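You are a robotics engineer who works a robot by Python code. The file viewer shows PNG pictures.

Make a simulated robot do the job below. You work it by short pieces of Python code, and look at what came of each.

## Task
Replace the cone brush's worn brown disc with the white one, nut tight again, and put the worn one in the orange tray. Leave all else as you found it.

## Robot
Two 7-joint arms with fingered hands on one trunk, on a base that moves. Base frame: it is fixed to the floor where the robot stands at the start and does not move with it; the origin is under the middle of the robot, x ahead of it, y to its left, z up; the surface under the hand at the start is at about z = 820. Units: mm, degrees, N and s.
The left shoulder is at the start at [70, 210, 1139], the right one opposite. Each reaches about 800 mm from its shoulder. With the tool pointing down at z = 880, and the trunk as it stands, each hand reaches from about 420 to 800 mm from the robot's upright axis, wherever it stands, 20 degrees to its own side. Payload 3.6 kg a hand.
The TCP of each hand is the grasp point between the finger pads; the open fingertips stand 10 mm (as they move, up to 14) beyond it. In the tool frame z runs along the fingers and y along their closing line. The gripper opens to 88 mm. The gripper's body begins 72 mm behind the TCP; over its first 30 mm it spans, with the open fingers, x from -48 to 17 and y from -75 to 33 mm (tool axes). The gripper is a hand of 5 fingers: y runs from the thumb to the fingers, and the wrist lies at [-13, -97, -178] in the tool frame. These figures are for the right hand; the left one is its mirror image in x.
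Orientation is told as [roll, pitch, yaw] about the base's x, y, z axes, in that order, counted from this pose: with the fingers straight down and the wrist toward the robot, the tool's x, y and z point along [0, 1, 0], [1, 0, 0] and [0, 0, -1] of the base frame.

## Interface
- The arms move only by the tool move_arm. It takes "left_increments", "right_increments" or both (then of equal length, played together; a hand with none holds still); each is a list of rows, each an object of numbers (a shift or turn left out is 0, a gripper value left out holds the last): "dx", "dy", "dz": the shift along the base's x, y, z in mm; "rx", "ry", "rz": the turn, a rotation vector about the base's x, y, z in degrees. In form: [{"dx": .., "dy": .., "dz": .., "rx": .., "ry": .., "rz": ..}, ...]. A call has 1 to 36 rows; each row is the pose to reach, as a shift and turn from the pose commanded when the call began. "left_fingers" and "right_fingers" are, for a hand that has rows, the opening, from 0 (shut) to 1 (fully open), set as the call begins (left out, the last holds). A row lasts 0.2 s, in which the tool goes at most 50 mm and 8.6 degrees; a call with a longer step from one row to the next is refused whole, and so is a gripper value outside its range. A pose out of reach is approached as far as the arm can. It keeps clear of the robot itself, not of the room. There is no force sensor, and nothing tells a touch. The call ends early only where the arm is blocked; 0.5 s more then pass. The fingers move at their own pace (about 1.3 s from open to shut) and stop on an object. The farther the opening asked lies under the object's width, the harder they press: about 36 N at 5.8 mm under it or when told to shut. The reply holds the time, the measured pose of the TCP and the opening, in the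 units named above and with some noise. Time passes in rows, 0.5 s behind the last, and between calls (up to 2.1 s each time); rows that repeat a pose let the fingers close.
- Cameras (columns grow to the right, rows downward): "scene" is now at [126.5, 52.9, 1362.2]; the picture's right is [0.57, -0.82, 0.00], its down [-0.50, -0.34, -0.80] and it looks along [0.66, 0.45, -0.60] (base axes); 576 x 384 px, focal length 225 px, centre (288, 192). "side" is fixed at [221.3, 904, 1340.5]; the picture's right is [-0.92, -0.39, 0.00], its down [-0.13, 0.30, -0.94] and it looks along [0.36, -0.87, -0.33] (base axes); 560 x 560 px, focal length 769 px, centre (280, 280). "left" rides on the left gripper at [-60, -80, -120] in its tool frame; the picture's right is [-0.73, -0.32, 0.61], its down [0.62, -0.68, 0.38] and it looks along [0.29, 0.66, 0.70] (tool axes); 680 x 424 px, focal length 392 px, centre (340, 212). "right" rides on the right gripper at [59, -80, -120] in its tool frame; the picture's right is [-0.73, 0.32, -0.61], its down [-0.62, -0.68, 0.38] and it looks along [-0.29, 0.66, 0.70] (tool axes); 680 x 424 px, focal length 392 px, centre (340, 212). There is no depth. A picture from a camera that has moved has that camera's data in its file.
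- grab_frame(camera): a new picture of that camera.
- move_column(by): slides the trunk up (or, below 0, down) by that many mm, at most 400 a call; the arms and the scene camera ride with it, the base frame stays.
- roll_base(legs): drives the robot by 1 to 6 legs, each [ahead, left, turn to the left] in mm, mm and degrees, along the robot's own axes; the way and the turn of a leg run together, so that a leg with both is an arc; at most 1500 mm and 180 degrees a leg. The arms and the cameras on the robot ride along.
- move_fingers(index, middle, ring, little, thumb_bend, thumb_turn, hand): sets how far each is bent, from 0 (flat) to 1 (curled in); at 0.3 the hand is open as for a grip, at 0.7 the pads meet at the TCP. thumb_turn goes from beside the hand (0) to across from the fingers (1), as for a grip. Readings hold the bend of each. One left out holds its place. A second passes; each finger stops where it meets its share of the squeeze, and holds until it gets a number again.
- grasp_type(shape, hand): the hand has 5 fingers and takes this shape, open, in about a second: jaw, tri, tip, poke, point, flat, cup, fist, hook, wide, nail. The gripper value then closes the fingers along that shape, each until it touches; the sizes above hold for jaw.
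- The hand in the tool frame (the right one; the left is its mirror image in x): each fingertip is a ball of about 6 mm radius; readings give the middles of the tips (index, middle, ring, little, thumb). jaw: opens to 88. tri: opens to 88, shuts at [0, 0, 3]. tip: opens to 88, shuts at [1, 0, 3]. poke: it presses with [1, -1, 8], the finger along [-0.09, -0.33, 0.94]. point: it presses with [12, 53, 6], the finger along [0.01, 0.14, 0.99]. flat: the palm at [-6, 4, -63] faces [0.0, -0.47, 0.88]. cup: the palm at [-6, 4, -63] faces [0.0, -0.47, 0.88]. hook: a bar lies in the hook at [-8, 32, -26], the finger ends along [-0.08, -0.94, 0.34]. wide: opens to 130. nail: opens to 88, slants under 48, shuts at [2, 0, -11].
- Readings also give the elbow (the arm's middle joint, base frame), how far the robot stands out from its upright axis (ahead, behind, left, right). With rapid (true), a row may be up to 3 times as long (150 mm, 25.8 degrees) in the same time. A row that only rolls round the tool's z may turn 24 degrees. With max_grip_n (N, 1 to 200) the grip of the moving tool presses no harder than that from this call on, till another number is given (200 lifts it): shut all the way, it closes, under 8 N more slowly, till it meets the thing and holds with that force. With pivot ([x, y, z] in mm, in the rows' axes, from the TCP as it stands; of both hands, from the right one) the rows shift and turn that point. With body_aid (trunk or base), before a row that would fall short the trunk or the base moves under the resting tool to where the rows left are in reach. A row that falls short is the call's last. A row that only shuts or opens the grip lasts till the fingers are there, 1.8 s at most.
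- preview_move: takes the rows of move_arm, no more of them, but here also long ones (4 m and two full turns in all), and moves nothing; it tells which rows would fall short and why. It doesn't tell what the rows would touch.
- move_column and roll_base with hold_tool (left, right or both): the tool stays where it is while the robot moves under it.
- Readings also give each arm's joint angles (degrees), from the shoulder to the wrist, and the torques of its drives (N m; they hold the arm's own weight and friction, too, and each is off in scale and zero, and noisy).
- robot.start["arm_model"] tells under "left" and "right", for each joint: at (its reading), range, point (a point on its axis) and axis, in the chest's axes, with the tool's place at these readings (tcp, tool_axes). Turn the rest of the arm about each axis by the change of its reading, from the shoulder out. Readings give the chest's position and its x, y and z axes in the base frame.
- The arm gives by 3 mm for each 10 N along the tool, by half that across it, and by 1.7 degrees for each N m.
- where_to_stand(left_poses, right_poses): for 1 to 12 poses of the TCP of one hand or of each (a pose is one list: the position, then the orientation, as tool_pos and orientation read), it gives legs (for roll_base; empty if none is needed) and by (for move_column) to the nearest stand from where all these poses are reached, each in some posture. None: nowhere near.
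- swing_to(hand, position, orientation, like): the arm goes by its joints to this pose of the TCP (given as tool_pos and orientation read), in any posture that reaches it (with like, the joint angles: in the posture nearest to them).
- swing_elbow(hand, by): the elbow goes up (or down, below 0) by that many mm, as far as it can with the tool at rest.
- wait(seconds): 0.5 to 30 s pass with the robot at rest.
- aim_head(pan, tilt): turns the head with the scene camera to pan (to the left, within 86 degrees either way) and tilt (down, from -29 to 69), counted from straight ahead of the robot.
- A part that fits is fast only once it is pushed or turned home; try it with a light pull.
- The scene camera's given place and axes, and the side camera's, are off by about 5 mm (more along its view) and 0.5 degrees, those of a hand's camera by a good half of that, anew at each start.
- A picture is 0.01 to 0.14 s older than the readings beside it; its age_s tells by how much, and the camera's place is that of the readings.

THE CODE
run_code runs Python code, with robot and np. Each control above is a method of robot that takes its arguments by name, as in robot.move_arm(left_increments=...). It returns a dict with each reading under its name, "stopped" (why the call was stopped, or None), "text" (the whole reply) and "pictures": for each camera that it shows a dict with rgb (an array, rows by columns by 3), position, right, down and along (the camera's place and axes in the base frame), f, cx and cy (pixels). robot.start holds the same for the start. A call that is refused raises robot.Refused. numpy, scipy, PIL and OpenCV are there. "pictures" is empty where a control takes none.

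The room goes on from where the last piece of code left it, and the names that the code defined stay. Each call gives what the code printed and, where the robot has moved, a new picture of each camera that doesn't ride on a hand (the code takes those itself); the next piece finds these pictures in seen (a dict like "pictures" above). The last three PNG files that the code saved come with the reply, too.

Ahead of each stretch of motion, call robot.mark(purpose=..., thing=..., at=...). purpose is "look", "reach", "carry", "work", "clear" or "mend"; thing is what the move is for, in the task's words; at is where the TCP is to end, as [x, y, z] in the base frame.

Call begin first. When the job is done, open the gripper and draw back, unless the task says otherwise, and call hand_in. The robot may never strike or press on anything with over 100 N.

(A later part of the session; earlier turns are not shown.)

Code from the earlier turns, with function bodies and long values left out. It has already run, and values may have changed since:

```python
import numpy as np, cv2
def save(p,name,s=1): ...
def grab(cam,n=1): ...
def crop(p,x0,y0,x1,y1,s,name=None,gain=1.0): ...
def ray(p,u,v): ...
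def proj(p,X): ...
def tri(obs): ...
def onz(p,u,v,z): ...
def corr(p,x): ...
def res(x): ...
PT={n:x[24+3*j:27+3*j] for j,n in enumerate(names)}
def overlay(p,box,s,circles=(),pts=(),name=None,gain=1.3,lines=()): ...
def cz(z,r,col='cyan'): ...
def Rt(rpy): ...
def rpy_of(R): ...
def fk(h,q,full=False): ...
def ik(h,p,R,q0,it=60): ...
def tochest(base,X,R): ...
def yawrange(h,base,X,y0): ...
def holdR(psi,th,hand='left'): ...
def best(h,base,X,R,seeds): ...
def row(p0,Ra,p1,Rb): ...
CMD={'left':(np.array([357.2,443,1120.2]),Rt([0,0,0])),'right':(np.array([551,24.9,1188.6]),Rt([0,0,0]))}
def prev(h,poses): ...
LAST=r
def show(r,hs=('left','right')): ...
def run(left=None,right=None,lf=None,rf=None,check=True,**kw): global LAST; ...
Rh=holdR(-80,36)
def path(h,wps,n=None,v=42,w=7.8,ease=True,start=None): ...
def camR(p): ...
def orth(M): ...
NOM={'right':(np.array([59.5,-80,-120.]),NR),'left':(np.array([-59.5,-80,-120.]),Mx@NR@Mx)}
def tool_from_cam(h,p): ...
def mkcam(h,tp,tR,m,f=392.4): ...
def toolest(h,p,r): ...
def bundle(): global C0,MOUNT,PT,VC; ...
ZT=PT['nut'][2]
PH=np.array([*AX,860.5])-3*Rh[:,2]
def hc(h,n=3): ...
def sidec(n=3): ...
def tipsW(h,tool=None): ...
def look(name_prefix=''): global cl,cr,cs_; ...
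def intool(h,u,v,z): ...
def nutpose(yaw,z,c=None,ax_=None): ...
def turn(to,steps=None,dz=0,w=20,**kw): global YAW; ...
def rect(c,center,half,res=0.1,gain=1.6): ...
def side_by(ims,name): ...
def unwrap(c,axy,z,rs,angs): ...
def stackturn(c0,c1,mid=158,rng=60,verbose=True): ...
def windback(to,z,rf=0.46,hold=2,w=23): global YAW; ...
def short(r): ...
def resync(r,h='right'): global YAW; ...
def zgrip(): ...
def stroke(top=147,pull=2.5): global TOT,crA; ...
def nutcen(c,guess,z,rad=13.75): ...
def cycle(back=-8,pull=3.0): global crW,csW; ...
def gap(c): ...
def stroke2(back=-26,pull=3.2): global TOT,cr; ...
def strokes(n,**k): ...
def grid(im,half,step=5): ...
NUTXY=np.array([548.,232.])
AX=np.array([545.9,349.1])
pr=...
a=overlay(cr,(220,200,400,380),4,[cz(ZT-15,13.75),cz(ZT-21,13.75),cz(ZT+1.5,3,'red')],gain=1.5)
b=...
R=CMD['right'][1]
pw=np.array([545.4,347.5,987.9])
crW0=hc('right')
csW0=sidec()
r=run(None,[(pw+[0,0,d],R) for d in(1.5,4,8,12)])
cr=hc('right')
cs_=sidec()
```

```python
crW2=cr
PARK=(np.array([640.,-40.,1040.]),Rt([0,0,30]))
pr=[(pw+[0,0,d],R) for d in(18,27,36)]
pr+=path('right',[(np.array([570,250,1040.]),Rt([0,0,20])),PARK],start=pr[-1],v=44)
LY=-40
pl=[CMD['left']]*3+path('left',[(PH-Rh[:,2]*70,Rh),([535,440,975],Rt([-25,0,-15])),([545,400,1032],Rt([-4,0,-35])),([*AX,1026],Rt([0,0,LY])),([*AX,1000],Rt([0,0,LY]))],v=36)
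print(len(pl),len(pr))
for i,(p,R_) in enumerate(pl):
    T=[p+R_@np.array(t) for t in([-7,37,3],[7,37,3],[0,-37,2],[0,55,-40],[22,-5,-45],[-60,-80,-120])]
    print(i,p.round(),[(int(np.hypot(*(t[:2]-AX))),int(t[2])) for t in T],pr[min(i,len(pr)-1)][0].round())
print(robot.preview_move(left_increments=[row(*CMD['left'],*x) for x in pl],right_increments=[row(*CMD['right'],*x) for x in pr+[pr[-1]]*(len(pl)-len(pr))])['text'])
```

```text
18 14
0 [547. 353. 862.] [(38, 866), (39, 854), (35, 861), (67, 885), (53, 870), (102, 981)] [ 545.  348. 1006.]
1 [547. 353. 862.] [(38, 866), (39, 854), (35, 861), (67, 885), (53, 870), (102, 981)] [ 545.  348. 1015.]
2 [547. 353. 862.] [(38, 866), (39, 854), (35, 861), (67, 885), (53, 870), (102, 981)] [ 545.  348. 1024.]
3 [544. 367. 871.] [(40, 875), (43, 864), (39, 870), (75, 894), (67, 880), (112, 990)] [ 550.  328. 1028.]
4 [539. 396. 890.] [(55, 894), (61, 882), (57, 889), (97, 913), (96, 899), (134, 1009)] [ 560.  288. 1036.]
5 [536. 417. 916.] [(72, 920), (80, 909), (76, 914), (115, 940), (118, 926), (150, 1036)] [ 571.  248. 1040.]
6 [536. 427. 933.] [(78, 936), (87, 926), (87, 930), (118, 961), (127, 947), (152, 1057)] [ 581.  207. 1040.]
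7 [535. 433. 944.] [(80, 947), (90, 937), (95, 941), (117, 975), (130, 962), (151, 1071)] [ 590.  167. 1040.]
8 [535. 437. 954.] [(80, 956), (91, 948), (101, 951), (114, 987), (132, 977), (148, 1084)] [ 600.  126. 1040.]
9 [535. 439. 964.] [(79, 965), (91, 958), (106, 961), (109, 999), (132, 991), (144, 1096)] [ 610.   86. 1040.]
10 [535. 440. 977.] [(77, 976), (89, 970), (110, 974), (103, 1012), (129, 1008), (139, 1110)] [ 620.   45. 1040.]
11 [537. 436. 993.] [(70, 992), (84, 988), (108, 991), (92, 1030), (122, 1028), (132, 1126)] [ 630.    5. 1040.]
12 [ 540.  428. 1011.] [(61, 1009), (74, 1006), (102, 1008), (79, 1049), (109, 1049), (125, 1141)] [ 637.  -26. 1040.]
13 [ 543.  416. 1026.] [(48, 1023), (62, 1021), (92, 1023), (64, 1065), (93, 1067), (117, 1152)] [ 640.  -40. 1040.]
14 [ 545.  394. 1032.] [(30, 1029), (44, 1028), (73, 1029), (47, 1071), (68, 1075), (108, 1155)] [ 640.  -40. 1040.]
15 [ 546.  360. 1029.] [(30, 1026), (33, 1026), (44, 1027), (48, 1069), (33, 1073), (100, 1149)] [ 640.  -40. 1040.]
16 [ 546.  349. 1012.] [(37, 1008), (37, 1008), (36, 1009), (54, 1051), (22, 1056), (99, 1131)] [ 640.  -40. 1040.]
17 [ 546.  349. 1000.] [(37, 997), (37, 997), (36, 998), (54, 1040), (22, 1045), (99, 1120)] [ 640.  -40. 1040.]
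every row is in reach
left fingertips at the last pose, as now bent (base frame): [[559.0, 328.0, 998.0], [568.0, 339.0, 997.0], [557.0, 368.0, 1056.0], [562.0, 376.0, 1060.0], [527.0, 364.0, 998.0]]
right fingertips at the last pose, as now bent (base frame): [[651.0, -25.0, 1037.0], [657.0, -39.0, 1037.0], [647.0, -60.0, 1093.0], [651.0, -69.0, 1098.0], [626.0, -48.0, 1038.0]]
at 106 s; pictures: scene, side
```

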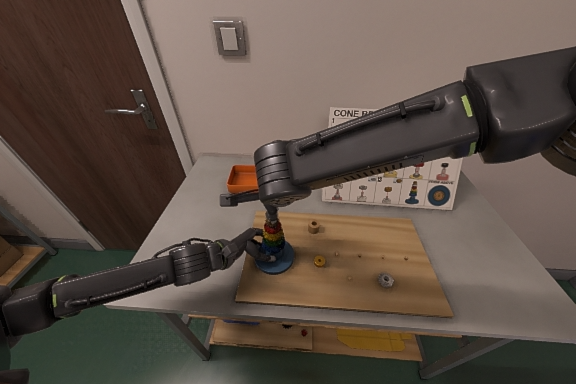

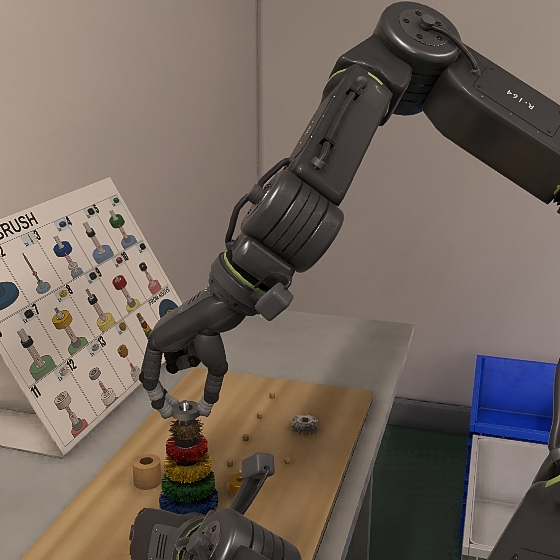

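```python
robot.mark(purpose='reach',thing='worn brown disc (left hand; the right keeps the washer)',at=[*map(float,AX),1000.])
r=run(pl,pr,lf=0.68);print(short(r));show(r)
cl=hc('left');cr=hc('right');cs_=sidec();ax=AX
ZB=ZT-21
a=overlay(cl,(280,200,480,380),4,[cz(ZB,12),cz(ZT+1.5,3,'red'),cz(ZT-41,11.5,'white')],gain=1.5);b=overlay(cs_,(140,370,220,460),8,[cz(ZB,12),cz(ZT+1.5,3,'red'),cz(ZT-41,11.5,'white')],[(t,'red') for t in tipsW('left',cl['tool'])],gain=1.5)
side_by([a,b],'a.png');print(cl['tool'][0],rpy_of(cl['tool'][1]))
side_by([grid(rect(cl,[*AX,ZB],20,.06,1.8),20),crop(cr,250,220,400,350,4.5,gain=1.6)],'b.png')
```

```text
[]
left pos [544.1, 349.2, 1001.2] cmd [ 545.9  349.1 1000. ] ori [-0.1, 0.0, -40.1] open 61.4 
   tips [[-6.8, 36.7, 3.0], [7.2, 35.3, 2.6], [0.4, -37.4, 3.5]] 
   q [86.5, 53.9, -77.6, 126.7, 73.4, -67.8, 35.3] 
   tau [9.87, 0.37, 6.29, -0.21, -0.08, 0.39, -0.16]
right pos [641.4, -38.8, 1040.5] cmd [ 640.  -40. 1040.] ori [0.0, 0.3, 29.9] open 20.2 
   tips [[6.6, 17.1, 2.3], [-7.4, 13.8, 3.2], [0.6, -16.0, 1.5]] 
   q [126.1, 63.5, -122.1, 100.1, 103.4, -51.6, 2.6] 
   tau [8.37, -7.76, 7.86, -1.73, -0.11, 0.66, 0.04]
t 110.8 chest [93.4, 247.6, 1139.9] stopped None
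[ 544.26285956  349.5814902  1001.3281811 ] [-1.21997819e-01 -1.97106400e-03 -4.01241654e+01]
at 111 s; pictures: scene, side, a.png, b.png
```

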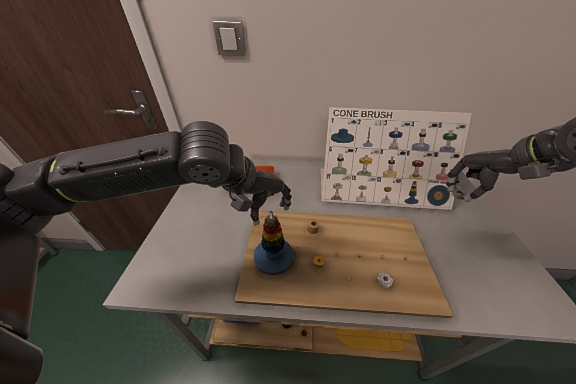

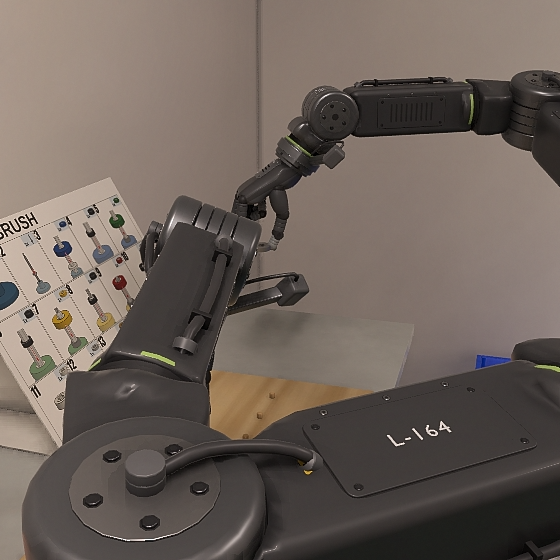

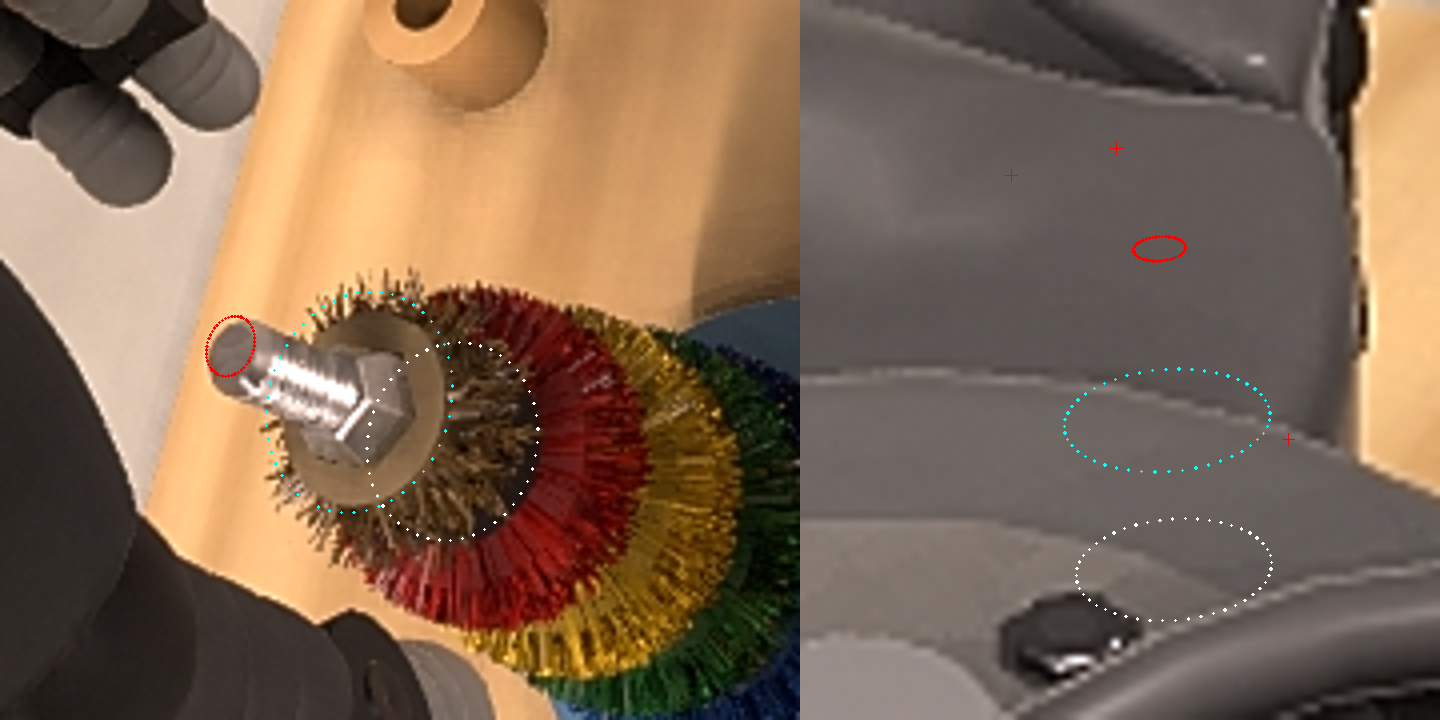

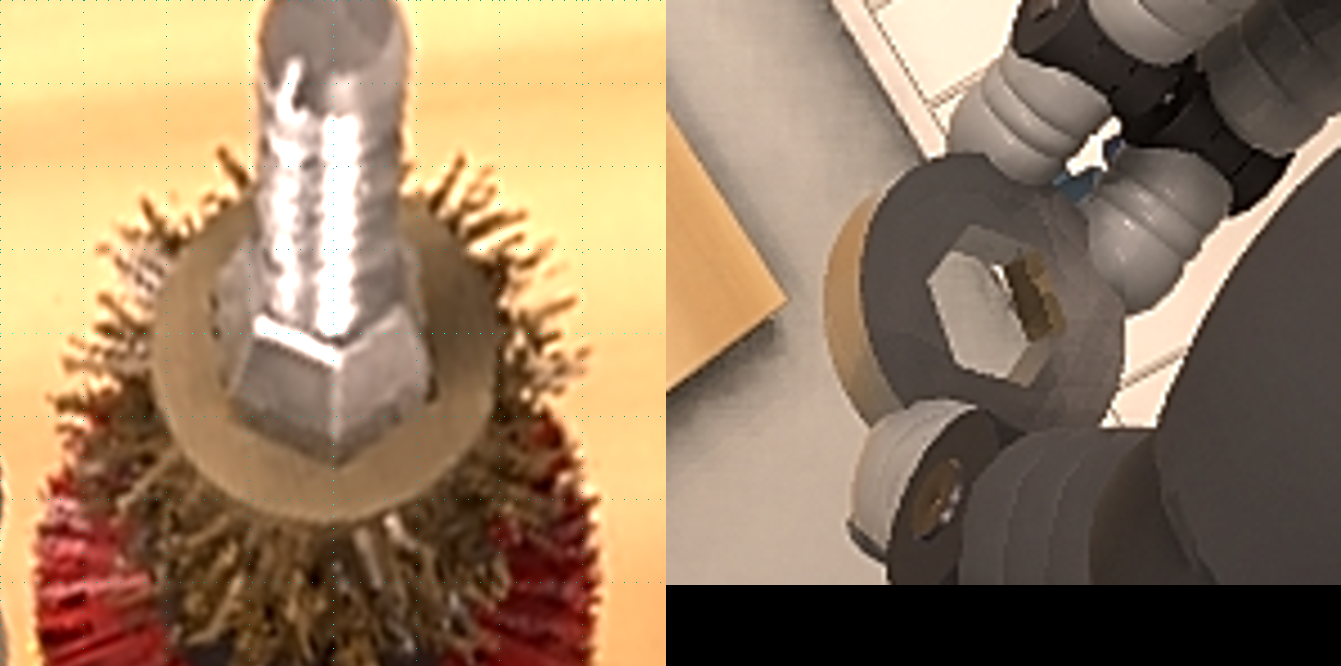

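```python
clB0=cl;RL=Rt([0,0,LY]);pb=np.array([546.9,349.9,977.3])
robot.mark(purpose='reach',thing='worn brown disc',at=[545.3,350.4,978.3])
r=run([(pb+[-.5,-.4,14],RL),(pb+[0,0,6],RL),(pb+[0,0,1.5],RL),(pb,RL)],lf=0.52);show(r,['left'])
clB1=hc('left');print(clB1['tool'][0])
r=run([CMD['left']],lf=0,max_grip_n=8);show(r,['left']);clB2=hc('left');print(clB2['tool'][0])
side_by([crop(c,270,210,430,360,4.3,gain=1.6) for c in(clB1,clB2)],'a.png')
```

```text
left pos [547.5, 348.9, 979.1] cmd [546.9 349.9 977.3] ori [-0.1, 0.1, -40.1] open 45.2 
   tips [[-6.6, 27.7, 3.2], [8.0, 28.7, 4.9], [-0.4, -28.9, 2.8]] 
   q [83.5, 54.1, -79.1, 126.7, 69.6, -65.7, 35.5] 
   tau [9.71, -0.36, 6.12, 0.46, -0.18, 0.37, -0.12]
t 112.3 chest [93.4, 247.6, 1139.9] stopped None
[547.27828549 349.65771182 978.71227013]
left pos [547.4, 348.9, 979.1] cmd [546.9 349.9 977.3] ori [-0.1, 0.1, -40.1] open 25.5 
   tips [[-7.6, 19.9, 3.8], [8.3, 17.9, 3.4], [-0.7, -21.3, 3.0]] 
   q [83.5, 54.1, -79.1, 126.7, 69.6, -65.7, 35.5] 
   tau [9.74, 0.4, 6.12, 0.56, -0.15, 0.36, -0.13]
t 113.8 chest [93.4, 247.6, 1139.9] stopped None
[547.18527811 349.65678167 978.71811899]
at 114 s; pictures: scene, side, a.png
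```

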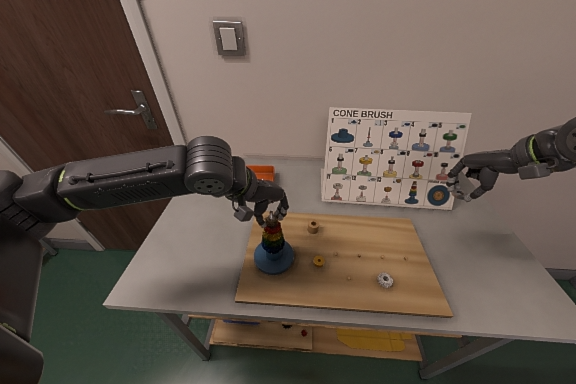

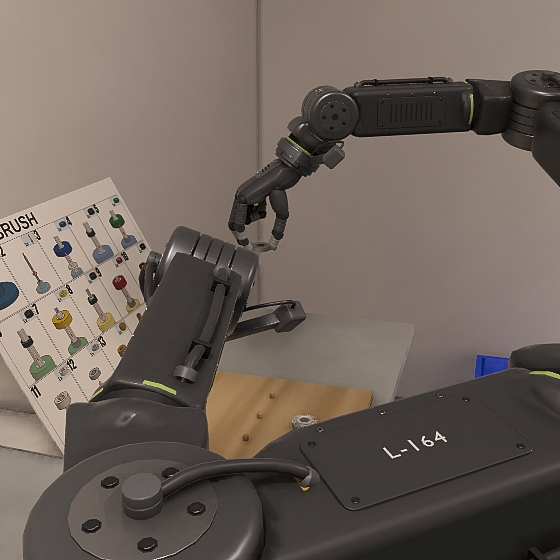

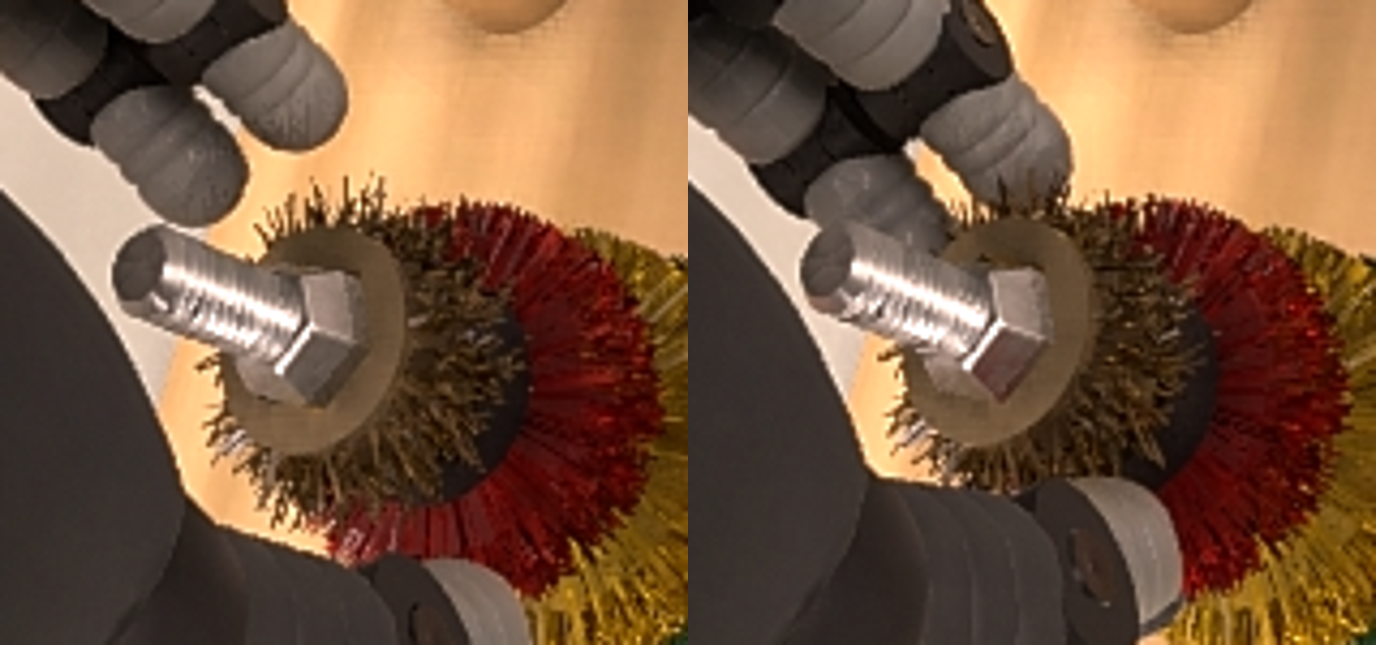

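```python
robot.mark(purpose='carry',thing='worn brown disc',at=[835.,500.,840.])
r=run([(pb+[-.3,0,d],RL) for d in(1.5,4,8,12)]);show(r,['left']);clB3=hc('left');print(clB3['tool'][0])
ax=np.array([545.3,349.6])
overlay(clB3,(260,180,560,400),4,[cz(ZT-41,11.5,'white'),cz(ZT+1.5,3,'red'),cz(844,52)],[(PT['holder'],'red')],name='a.png',gain=1.6)
```

```text
left pos [548.0, 349.5, 989.1] cmd [546.6 349.9 989.3] ori [-0.1, 0.1, -40.1] open 25.5 
   tips [[-7.4, 19.3, 3.2], [8.4, 16.8, 2.8], [-0.7, -21.3, 3.0]] 
   q [84.7, 53.9, -78.1, 126.7, 71.4, -66.9, 35.4] 
   tau [10.08, 0.33, 6.3, 0.63, -0.06, 0.41, -0.16]
t 115.3 chest [93.4, 247.6, 1139.9] stopped None
[547.40252961 349.37350996 990.04763749]
at 115 s; pictures: scene, side, a.png
```

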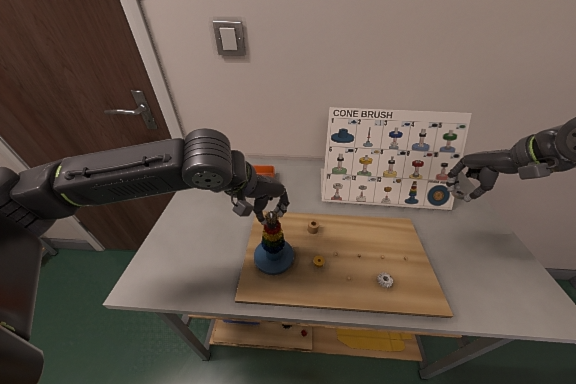

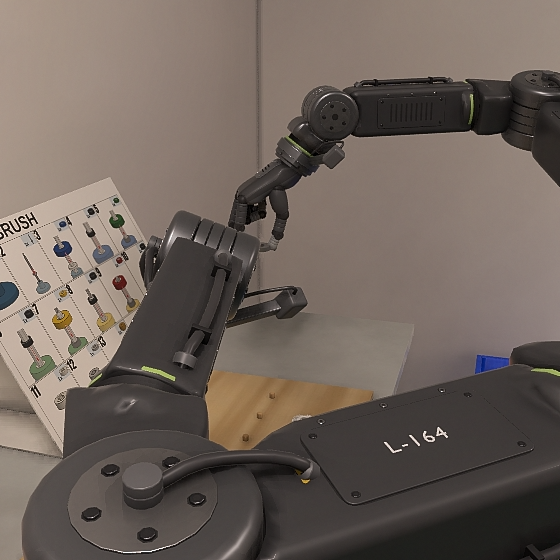

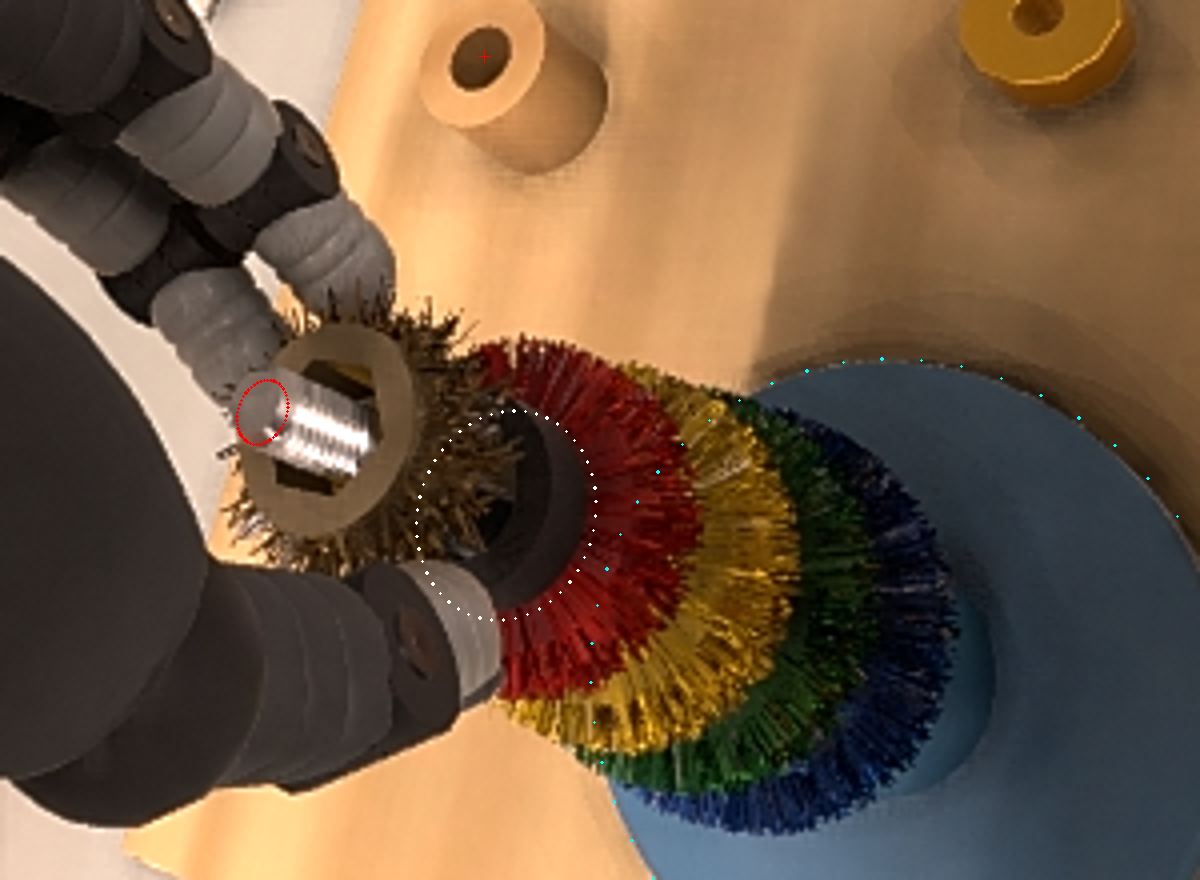

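```python
def totray(pitch,x=838,z=852):
    pl=[(pb+[-.3,0,d],RL) for d in(19,29,42)]
    Rtr=Rt([0,-pitch,0])
    return pl+path('left',[([600,385,1028],Rt([0,-1,-33])),([770,470,945],Rt([0,-pitch*.8,-8])),([x-4,499,885],Rtr),([x,500,z],Rtr)],start=pl[-1],v=44)
for pitch in(0,5,8,12,16):
    pl=totray(pitch,z=838)
    print(pitch,len(pl),robot.preview_move(left_increments=[row(*CMD['left'],*x) for x in pl])['text'].split('\n')[0])
```

```text
0 14 every row is in reach
5 14 every row is in reach
8 14 every row is in reach
12 14 every row is in reach
16 14 every row is in reach
at 115 s; pictures: scene, side
```

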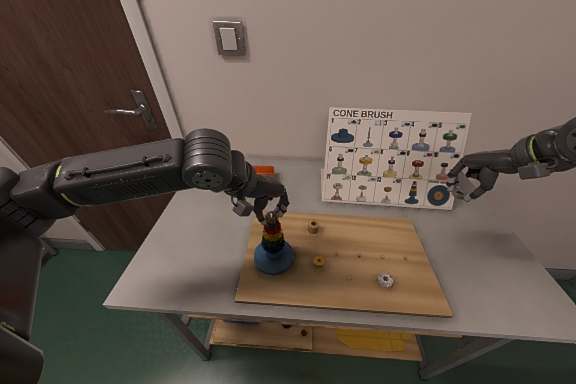

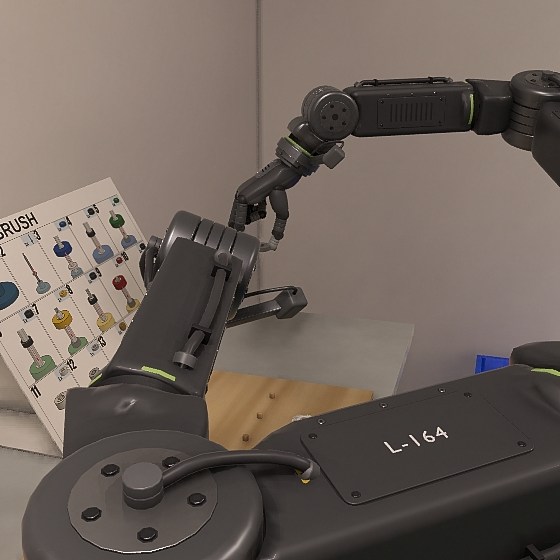

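```python
pl=totray(8,z=852)
r=run(pl);print(short(r));show(r)
cl=hc('left');cs_=sidec()
tc=[PT['t1'],PT['t2'],PT['t3'],PT['t1']+PT['t3']-PT['t2']]
fl=[np.array([*(np.array([841,500])+(t[:2]-[841,500])*.93),823]) for t in tc]
overlay(cl,(0,0,680,424),2,lines=[(tc+tc[:1],'cyan'),(fl+fl[:1],'lime')],name='a.png',gain=1.3);print(cl['tool'][0])
sc=grab('scene',3);side_by([crop(sc,200,130,320,280,5,gain=1.5),crop(cs_,140,380,230,480,7.5,gain=1.5)],'b.png')
```

```text
[]
left pos [839.8, 498.0, 852.0] cmd [838. 500. 852.] ori [0.0, -7.8, -0.3] open 25.5 
   tips [[-7.4, 19.3, 3.2], [8.4, 16.8, 2.8], [-0.7, -21.3, 3.0]] 
   q [73.7, 28.4, -80.5, 47.4, 58.0, -40.0, 29.3] 
   tau [16.14, 0.59, 4.6, 1.85, -0.09, 0.43, -0.11]
right pos [641.5, -38.8, 1040.5] cmd [ 640.  -40. 1040.] ori [0.0, 0.3, 29.9] open 17.6 
   tips [[6.6, 17.1, 2.3], [-8.1, 13.6, 3.1], [1.3, -16.5, 2.5]] 
   q [126.1, 63.7, -122.2, 100.3, 103.2, -51.5, 2.8] 
   tau [8.18, -7.78, 7.42, -2.19, -0.13, 0.65, 0.0]
t 119.1 chest [94.3, 246.6, 1140.0] stopped None
[839.40560704 498.88952411 852.45782767]
at 119 s; pictures: scene, side, a.png, b.png
```

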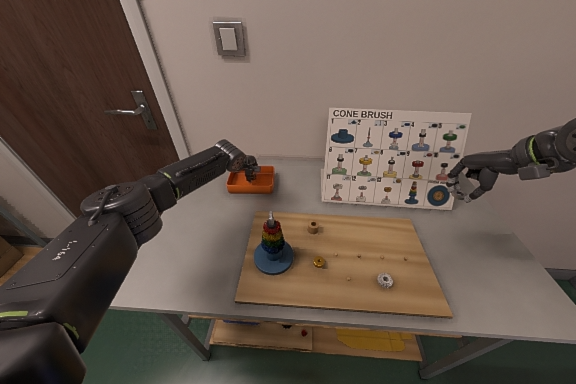

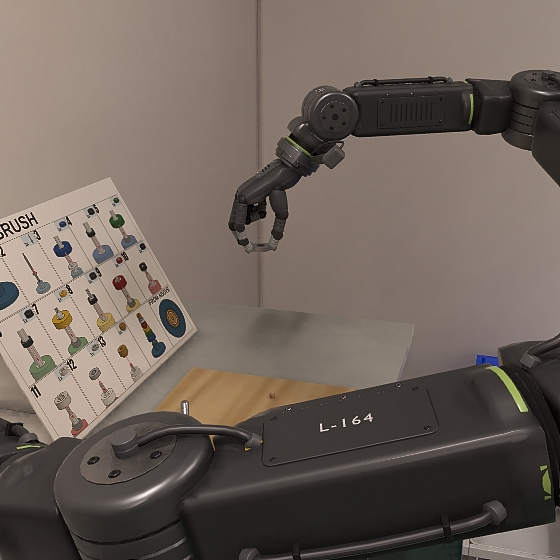

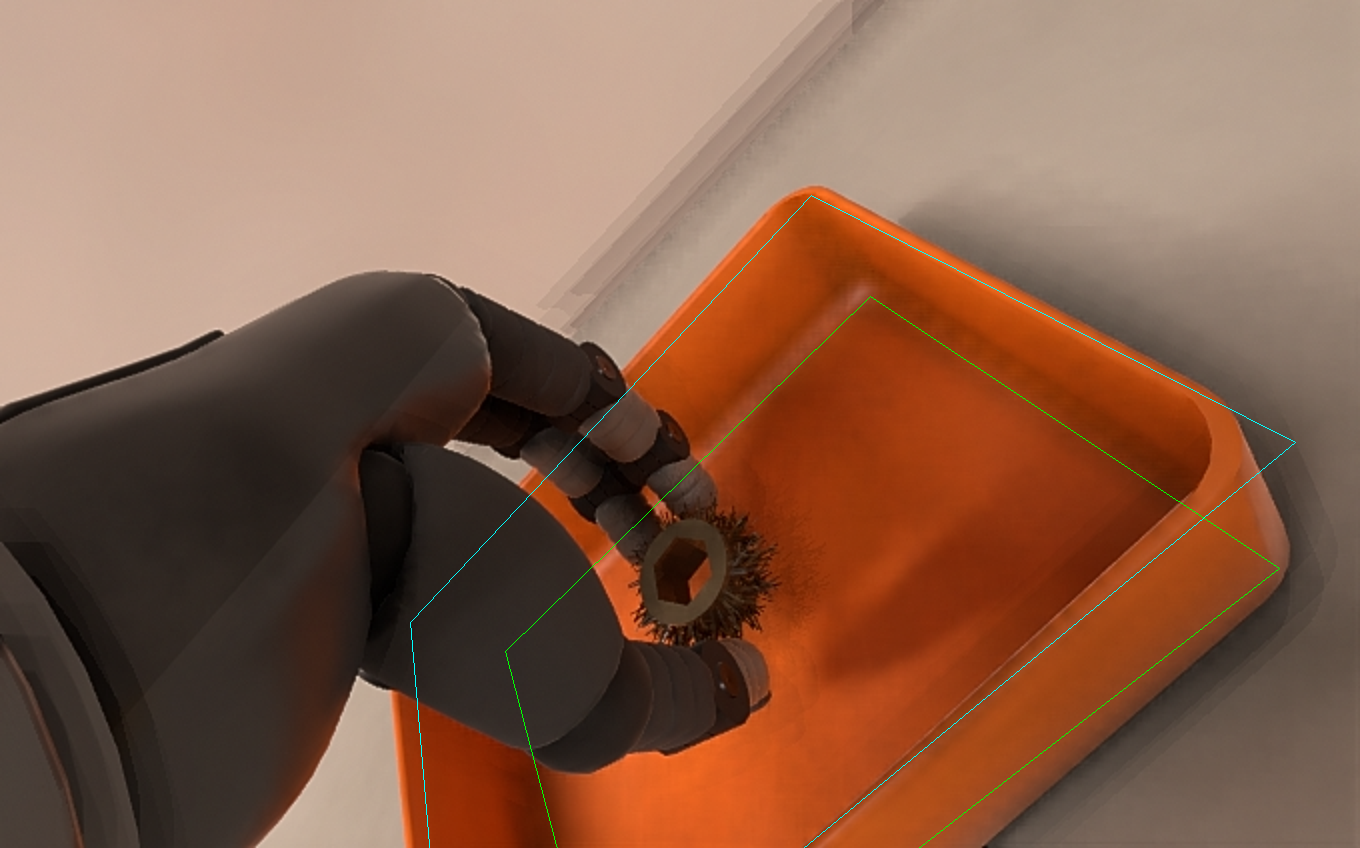

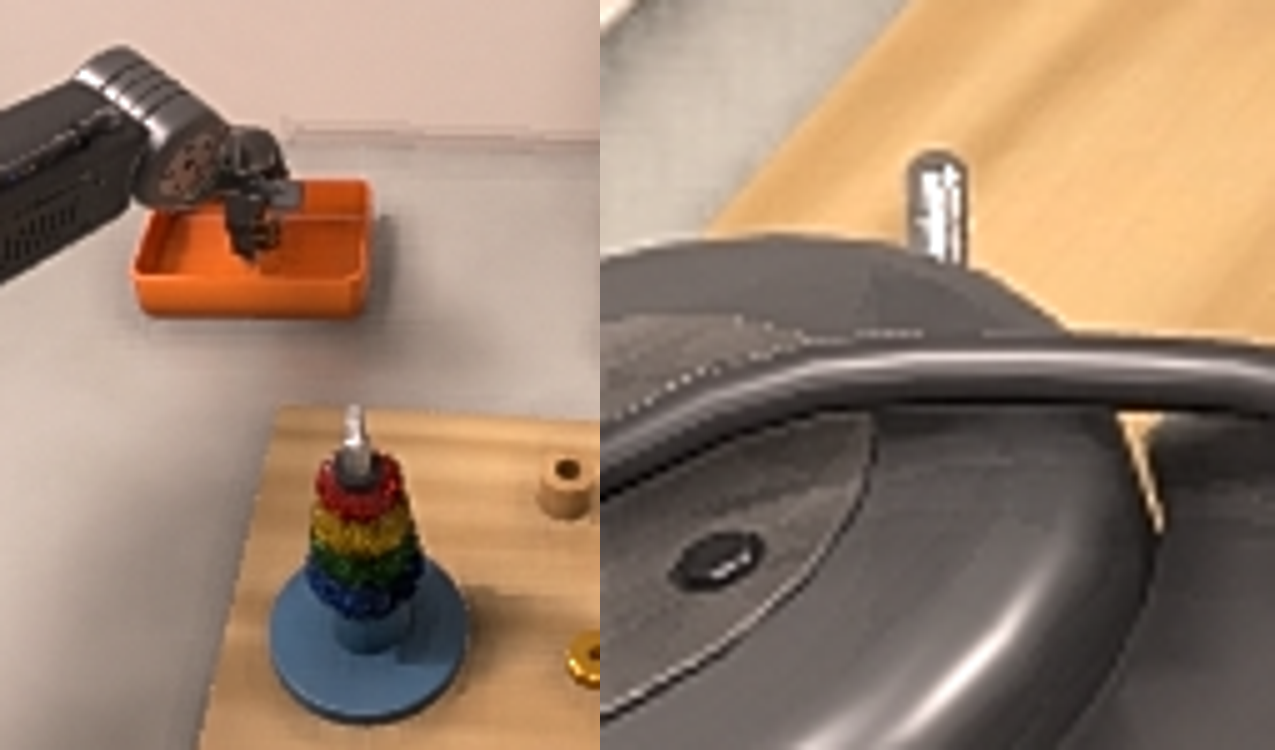

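```python
Rtr=CMD['left'][1]
r=run([([838,500,z],Rtr) for z in(845,840,838)]);show(r,['left'])
robot.mark(purpose='clear',thing='worn brown disc',at=[838.,500.,838.])
r=run([CMD['left']],lf=0.52);show(r)
cl=hc('left');crP=hc('right')
side_by([crop(cl,270,200,440,380,3.3,gain=1.6),crop(cr,260,230,380,350,3.6,gain=1.6),crop(crP,260,230,380,350,3.6,gain=1.6)],'a.png')
```

```text
left pos [838.0, 499.7, 838.8] cmd [838. 500. 838.] ori [0.0, -7.8, -0.3] open 25.5 
   tips [[-7.4, 19.3, 3.2], [8.4, 16.8, 2.8], [-0.7, -21.3, 3.0]] 
   q [72.4, 27.8, -80.4, 46.1, 57.6, -38.4, 29.1] 
   tau [15.64, 1.45, 4.2, 1.93, -0.13, 0.48, -0.09]
t 120.1 chest [94.3, 246.6, 1140.0] stopped None
left pos [837.8, 499.8, 838.6] cmd [838. 500. 838.] ori [0.0, -7.8, -0.3] open 46.1 
   tips [[-8.0, 29.0, 3.5], [7.1, 29.4, 3.4], [0.1, -28.8, 4.0]] 
   q [72.4, 27.8, -80.4, 46.1, 57.5, -38.4, 29.1] 
   tau [16.04, 0.93, 4.44, 1.65, -0.07, 0.44, -0.12]
right pos [641.5, -38.8, 1040.5] cmd [ 640.  -40. 1040.] ori [0.0, 0.3, 29.9] open 19.6 
   tips [[6.6, 17.1, 2.3], [-8.1, 13.6, 3.1], [-0.6, -16.2, 1.6]] 
   q [126.1, 63.7, -122.2, 100.3, 103.2, -51.5, 2.8] 
   tau [8.82, -6.98, 7.64, -2.23, -0.14, 0.59, -0.04]
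t 121.8 chest [94.2, 246.6, 1140.0] stopped None
at 122 s; pictures: scene, side, a.png
```

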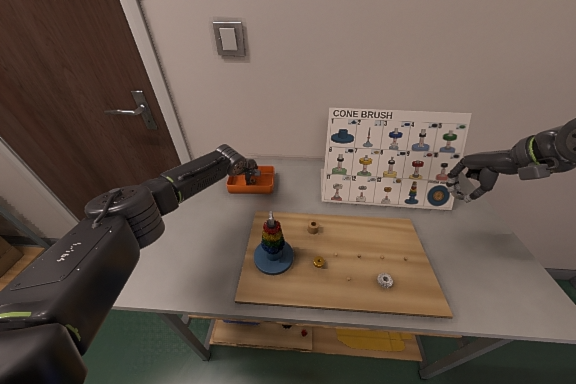

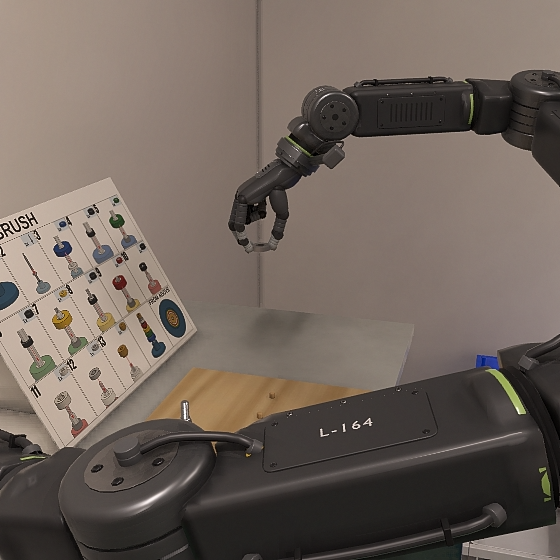

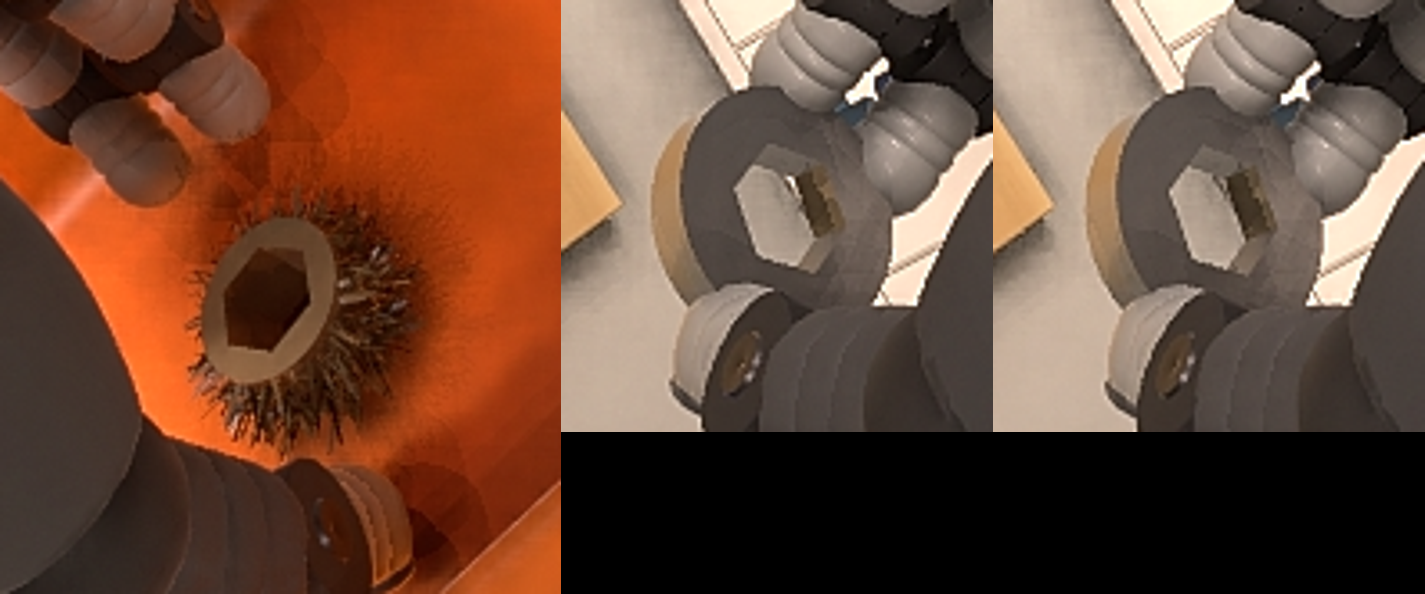

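```python
WH=PT['white'][:2].copy();RW=Rt([0,0,-30])
robot.mark(purpose='reach',thing='white disc',at=[*map(float,WH),842.5])
pl=path('left',[([836,499,880],Rtr),([780,440,985],Rt([0,-4,-10])),([660,270,1015],Rt([0,0,-25])),([555,110,950],RW),([*WH,868],RW)],v=45)
print(len(pl))
q=LAST['left_joint angles'];base=(94,247,0,1140)
for p,R_ in pl[::2]+pl[-1:]:
    q,e,a=ik('left',*tochest(base,p,R_),q,30);pts=fk('left',q,True)[2]+[94,247,1140]
    seg=np.linspace(pts[3],pts[5],20);d=np.linalg.norm(seg-np.array([*AX,1003]),axis=1).min()
    cam=p+R_@NOM['left'][0]
    print(p.round(),'elbow',pts[3].round(),'forearm-shaft',round(d),'cam',round(np.linalg.norm(cam-[*AX,1003])),round(e,1))
print(robot.preview_move(left_increments=[row(*CMD['left'],*x) for x in pl])['text'].split('\n')[0])
```

```text
17
[837. 500. 860.] elbow [ 435.  578. 1065.] forearm-shaft 201 cam 219 0.0
[816. 479. 942.] elbow [ 428.  606. 1100.] forearm-shaft 221 cam 195 0.0
[768. 426. 991.] elbow [ 423.  619. 1128.] forearm-shaft 221 cam 166 0.0
[ 718.  355. 1008.] elbow [ 427.  612. 1152.] forearm-shaft 201 cam 145 0.0
[ 668.  282. 1015.] elbow [ 438.  586. 1177.] forearm-shaft 189 cam 160 0.0
[ 619.  209. 1005.] elbow [ 452.  544. 1197.] forearm-shaft 186 cam 199 0.0
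[574. 140. 973.] elbow [ 463.  485. 1200.] forearm-shaft 183 cam 249 0.0
[540.  87. 913.] elbow [ 468.  429. 1169.] forearm-shaft 161 cam 294 0.0
[531.  72. 868.] elbow [ 467.  410. 1133.] forearm-shaft 135 cam 311 0.0
[531.  72. 868.] elbow [ 467.  412. 1128.] forearm-shaft 132 cam 311 0.0
every row is in reach
at 122 s; pictures: scene, side
```

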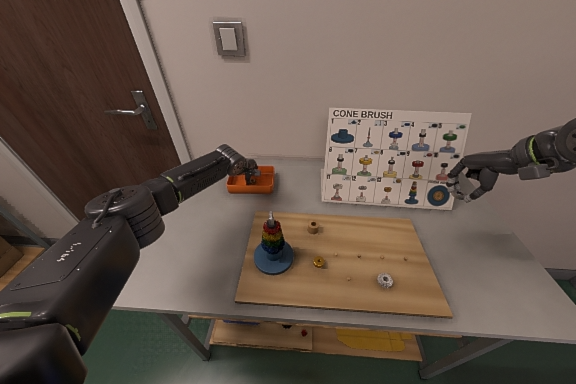

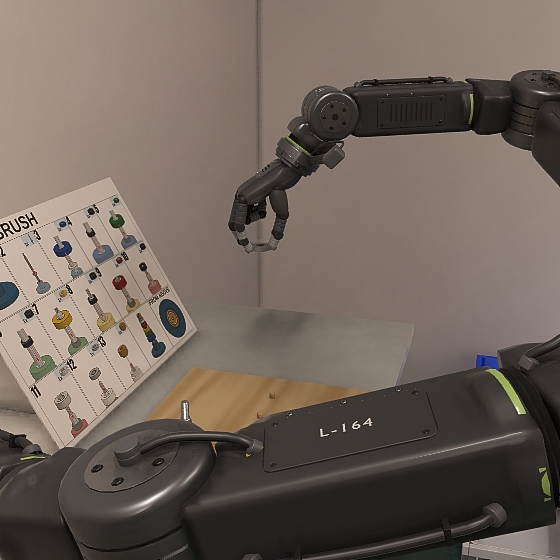

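```python
r=run(pl,lf=0.58);print(short(r));show(r,['left']);print('elbow',r['left_elbow'])
clW0=hc('left');print(clW0['tool'][0],rpy_of(clW0['tool'][1]))
side_by([grid(rect(clW0,[*WH,842.6],20,.06,1.2),20),crop(clW0,290,200,480,390,3.5,gain=1.3)],'a.png')
```

```text
[]
left pos [531.9, 71.9, 867.9] cmd [530.7  72.  868. ] ori [0.1, -0.2, -30.0] open 51.1 
   tips [[-7.8, 30.5, 3.5], [6.6, 30.7, 3.0], [0.1, -31.9, 3.0]] 
   q [83.2, -1.6, -100.6, 95.7, 45.0, -69.5, 78.6] 
   tau [12.59, -0.9, 6.48, 1.37, -0.31, 0.18, -0.17]
t 126.6 chest [94.5, 244.3, 1141.5] stopped None
elbow [465.8, 422.8, 1099.9]
[531.02008128  71.93511253 868.13323675] [  0.03966633  -0.16718952 -29.96541209]
at 127 s; pictures: scene, side, a.png
```

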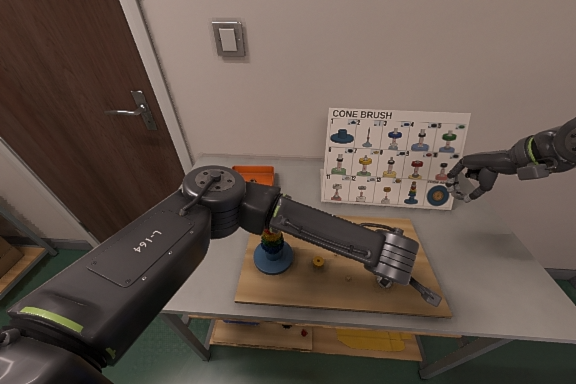

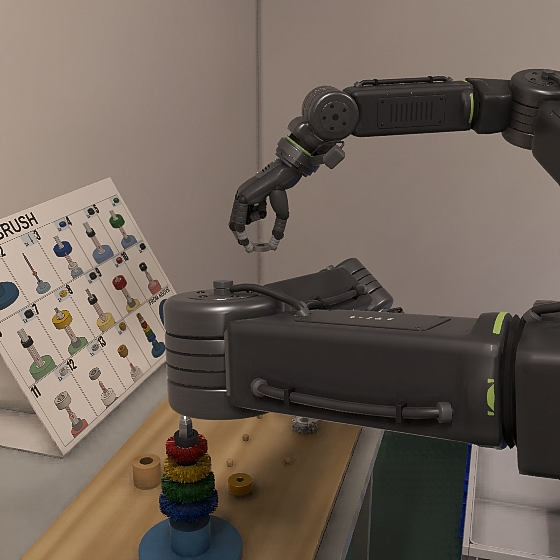

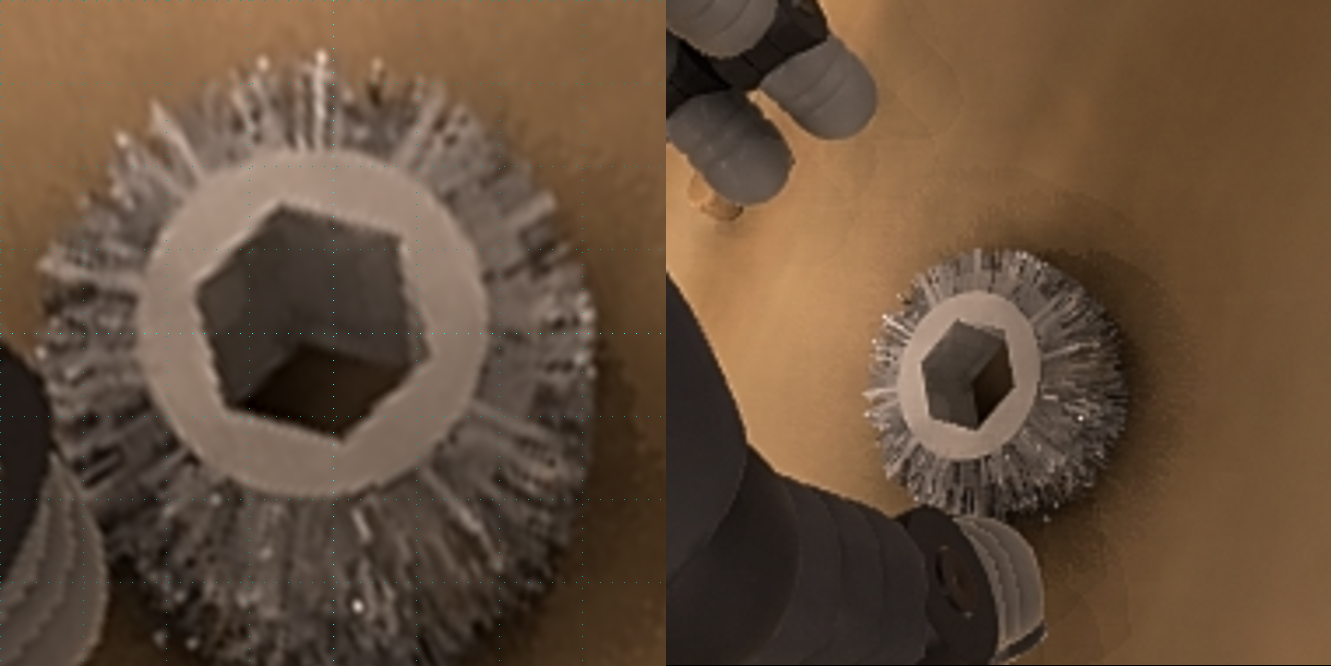

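```python
pg=np.array([531.3,73.8,842.2])
r=run([(pg+[-.2,-.6,16],RW),(pg+[0,0,7],RW),(pg+[0,0,2],RW),(pg,RW)],lf=0.54);show(r,['left']);print('elbow',r['left_elbow'])
clW1=hc('left');print(clW1['tool'][0])
r=run([CMD['left']],lf=0,max_grip_n=10);show(r,['left']);clW2=hc('left');print(clW2['tool'][0])
side_by([crop(c,270,210,430,360,4.3,gain=1.5) for c in(clW1,clW2)],'a.png')
```

```text
left pos [532.6, 72.3, 842.3] cmd [531.3  73.8 842.2] ori [0.1, -0.2, -30.0] open 47.1 
   tips [[-7.7, 29.7, 3.6], [7.5, 30.4, 2.7], [-0.2, -29.8, 3.4]] 
   q [80.3, -1.6, -102.5, 94.1, 41.9, -67.6, 79.0] 
   tau [11.54, -2.03, 6.12, 1.12, -0.42, 0.17, -0.08]
t 127.7 chest [94.5, 244.3, 1141.5] stopped None
elbow [462.1, 421.3, 1084.3]
[532.19797919  72.82939608 842.40104239]
left pos [532.5, 72.3, 842.1] cmd [531.3  73.8 842.2] ori [0.1, -0.2, -30.0] open 26.9 
   tips [[-8.2, 19.4, 2.9], [7.3, 17.5, 3.5], [-0.3, -20.6, 2.1]] 
   q [80.3, -1.6, -102.5, 94.1, 41.9, -67.7, 79.0] 
   tau [11.95, -1.74, 6.33, 1.37, -0.34, 0.14, -0.11]
t 129.2 chest [94.5, 244.3, 1141.5] stopped None
[532.0980224   72.89400995 842.25246564]
at 129 s; pictures: scene, side, a.png
```

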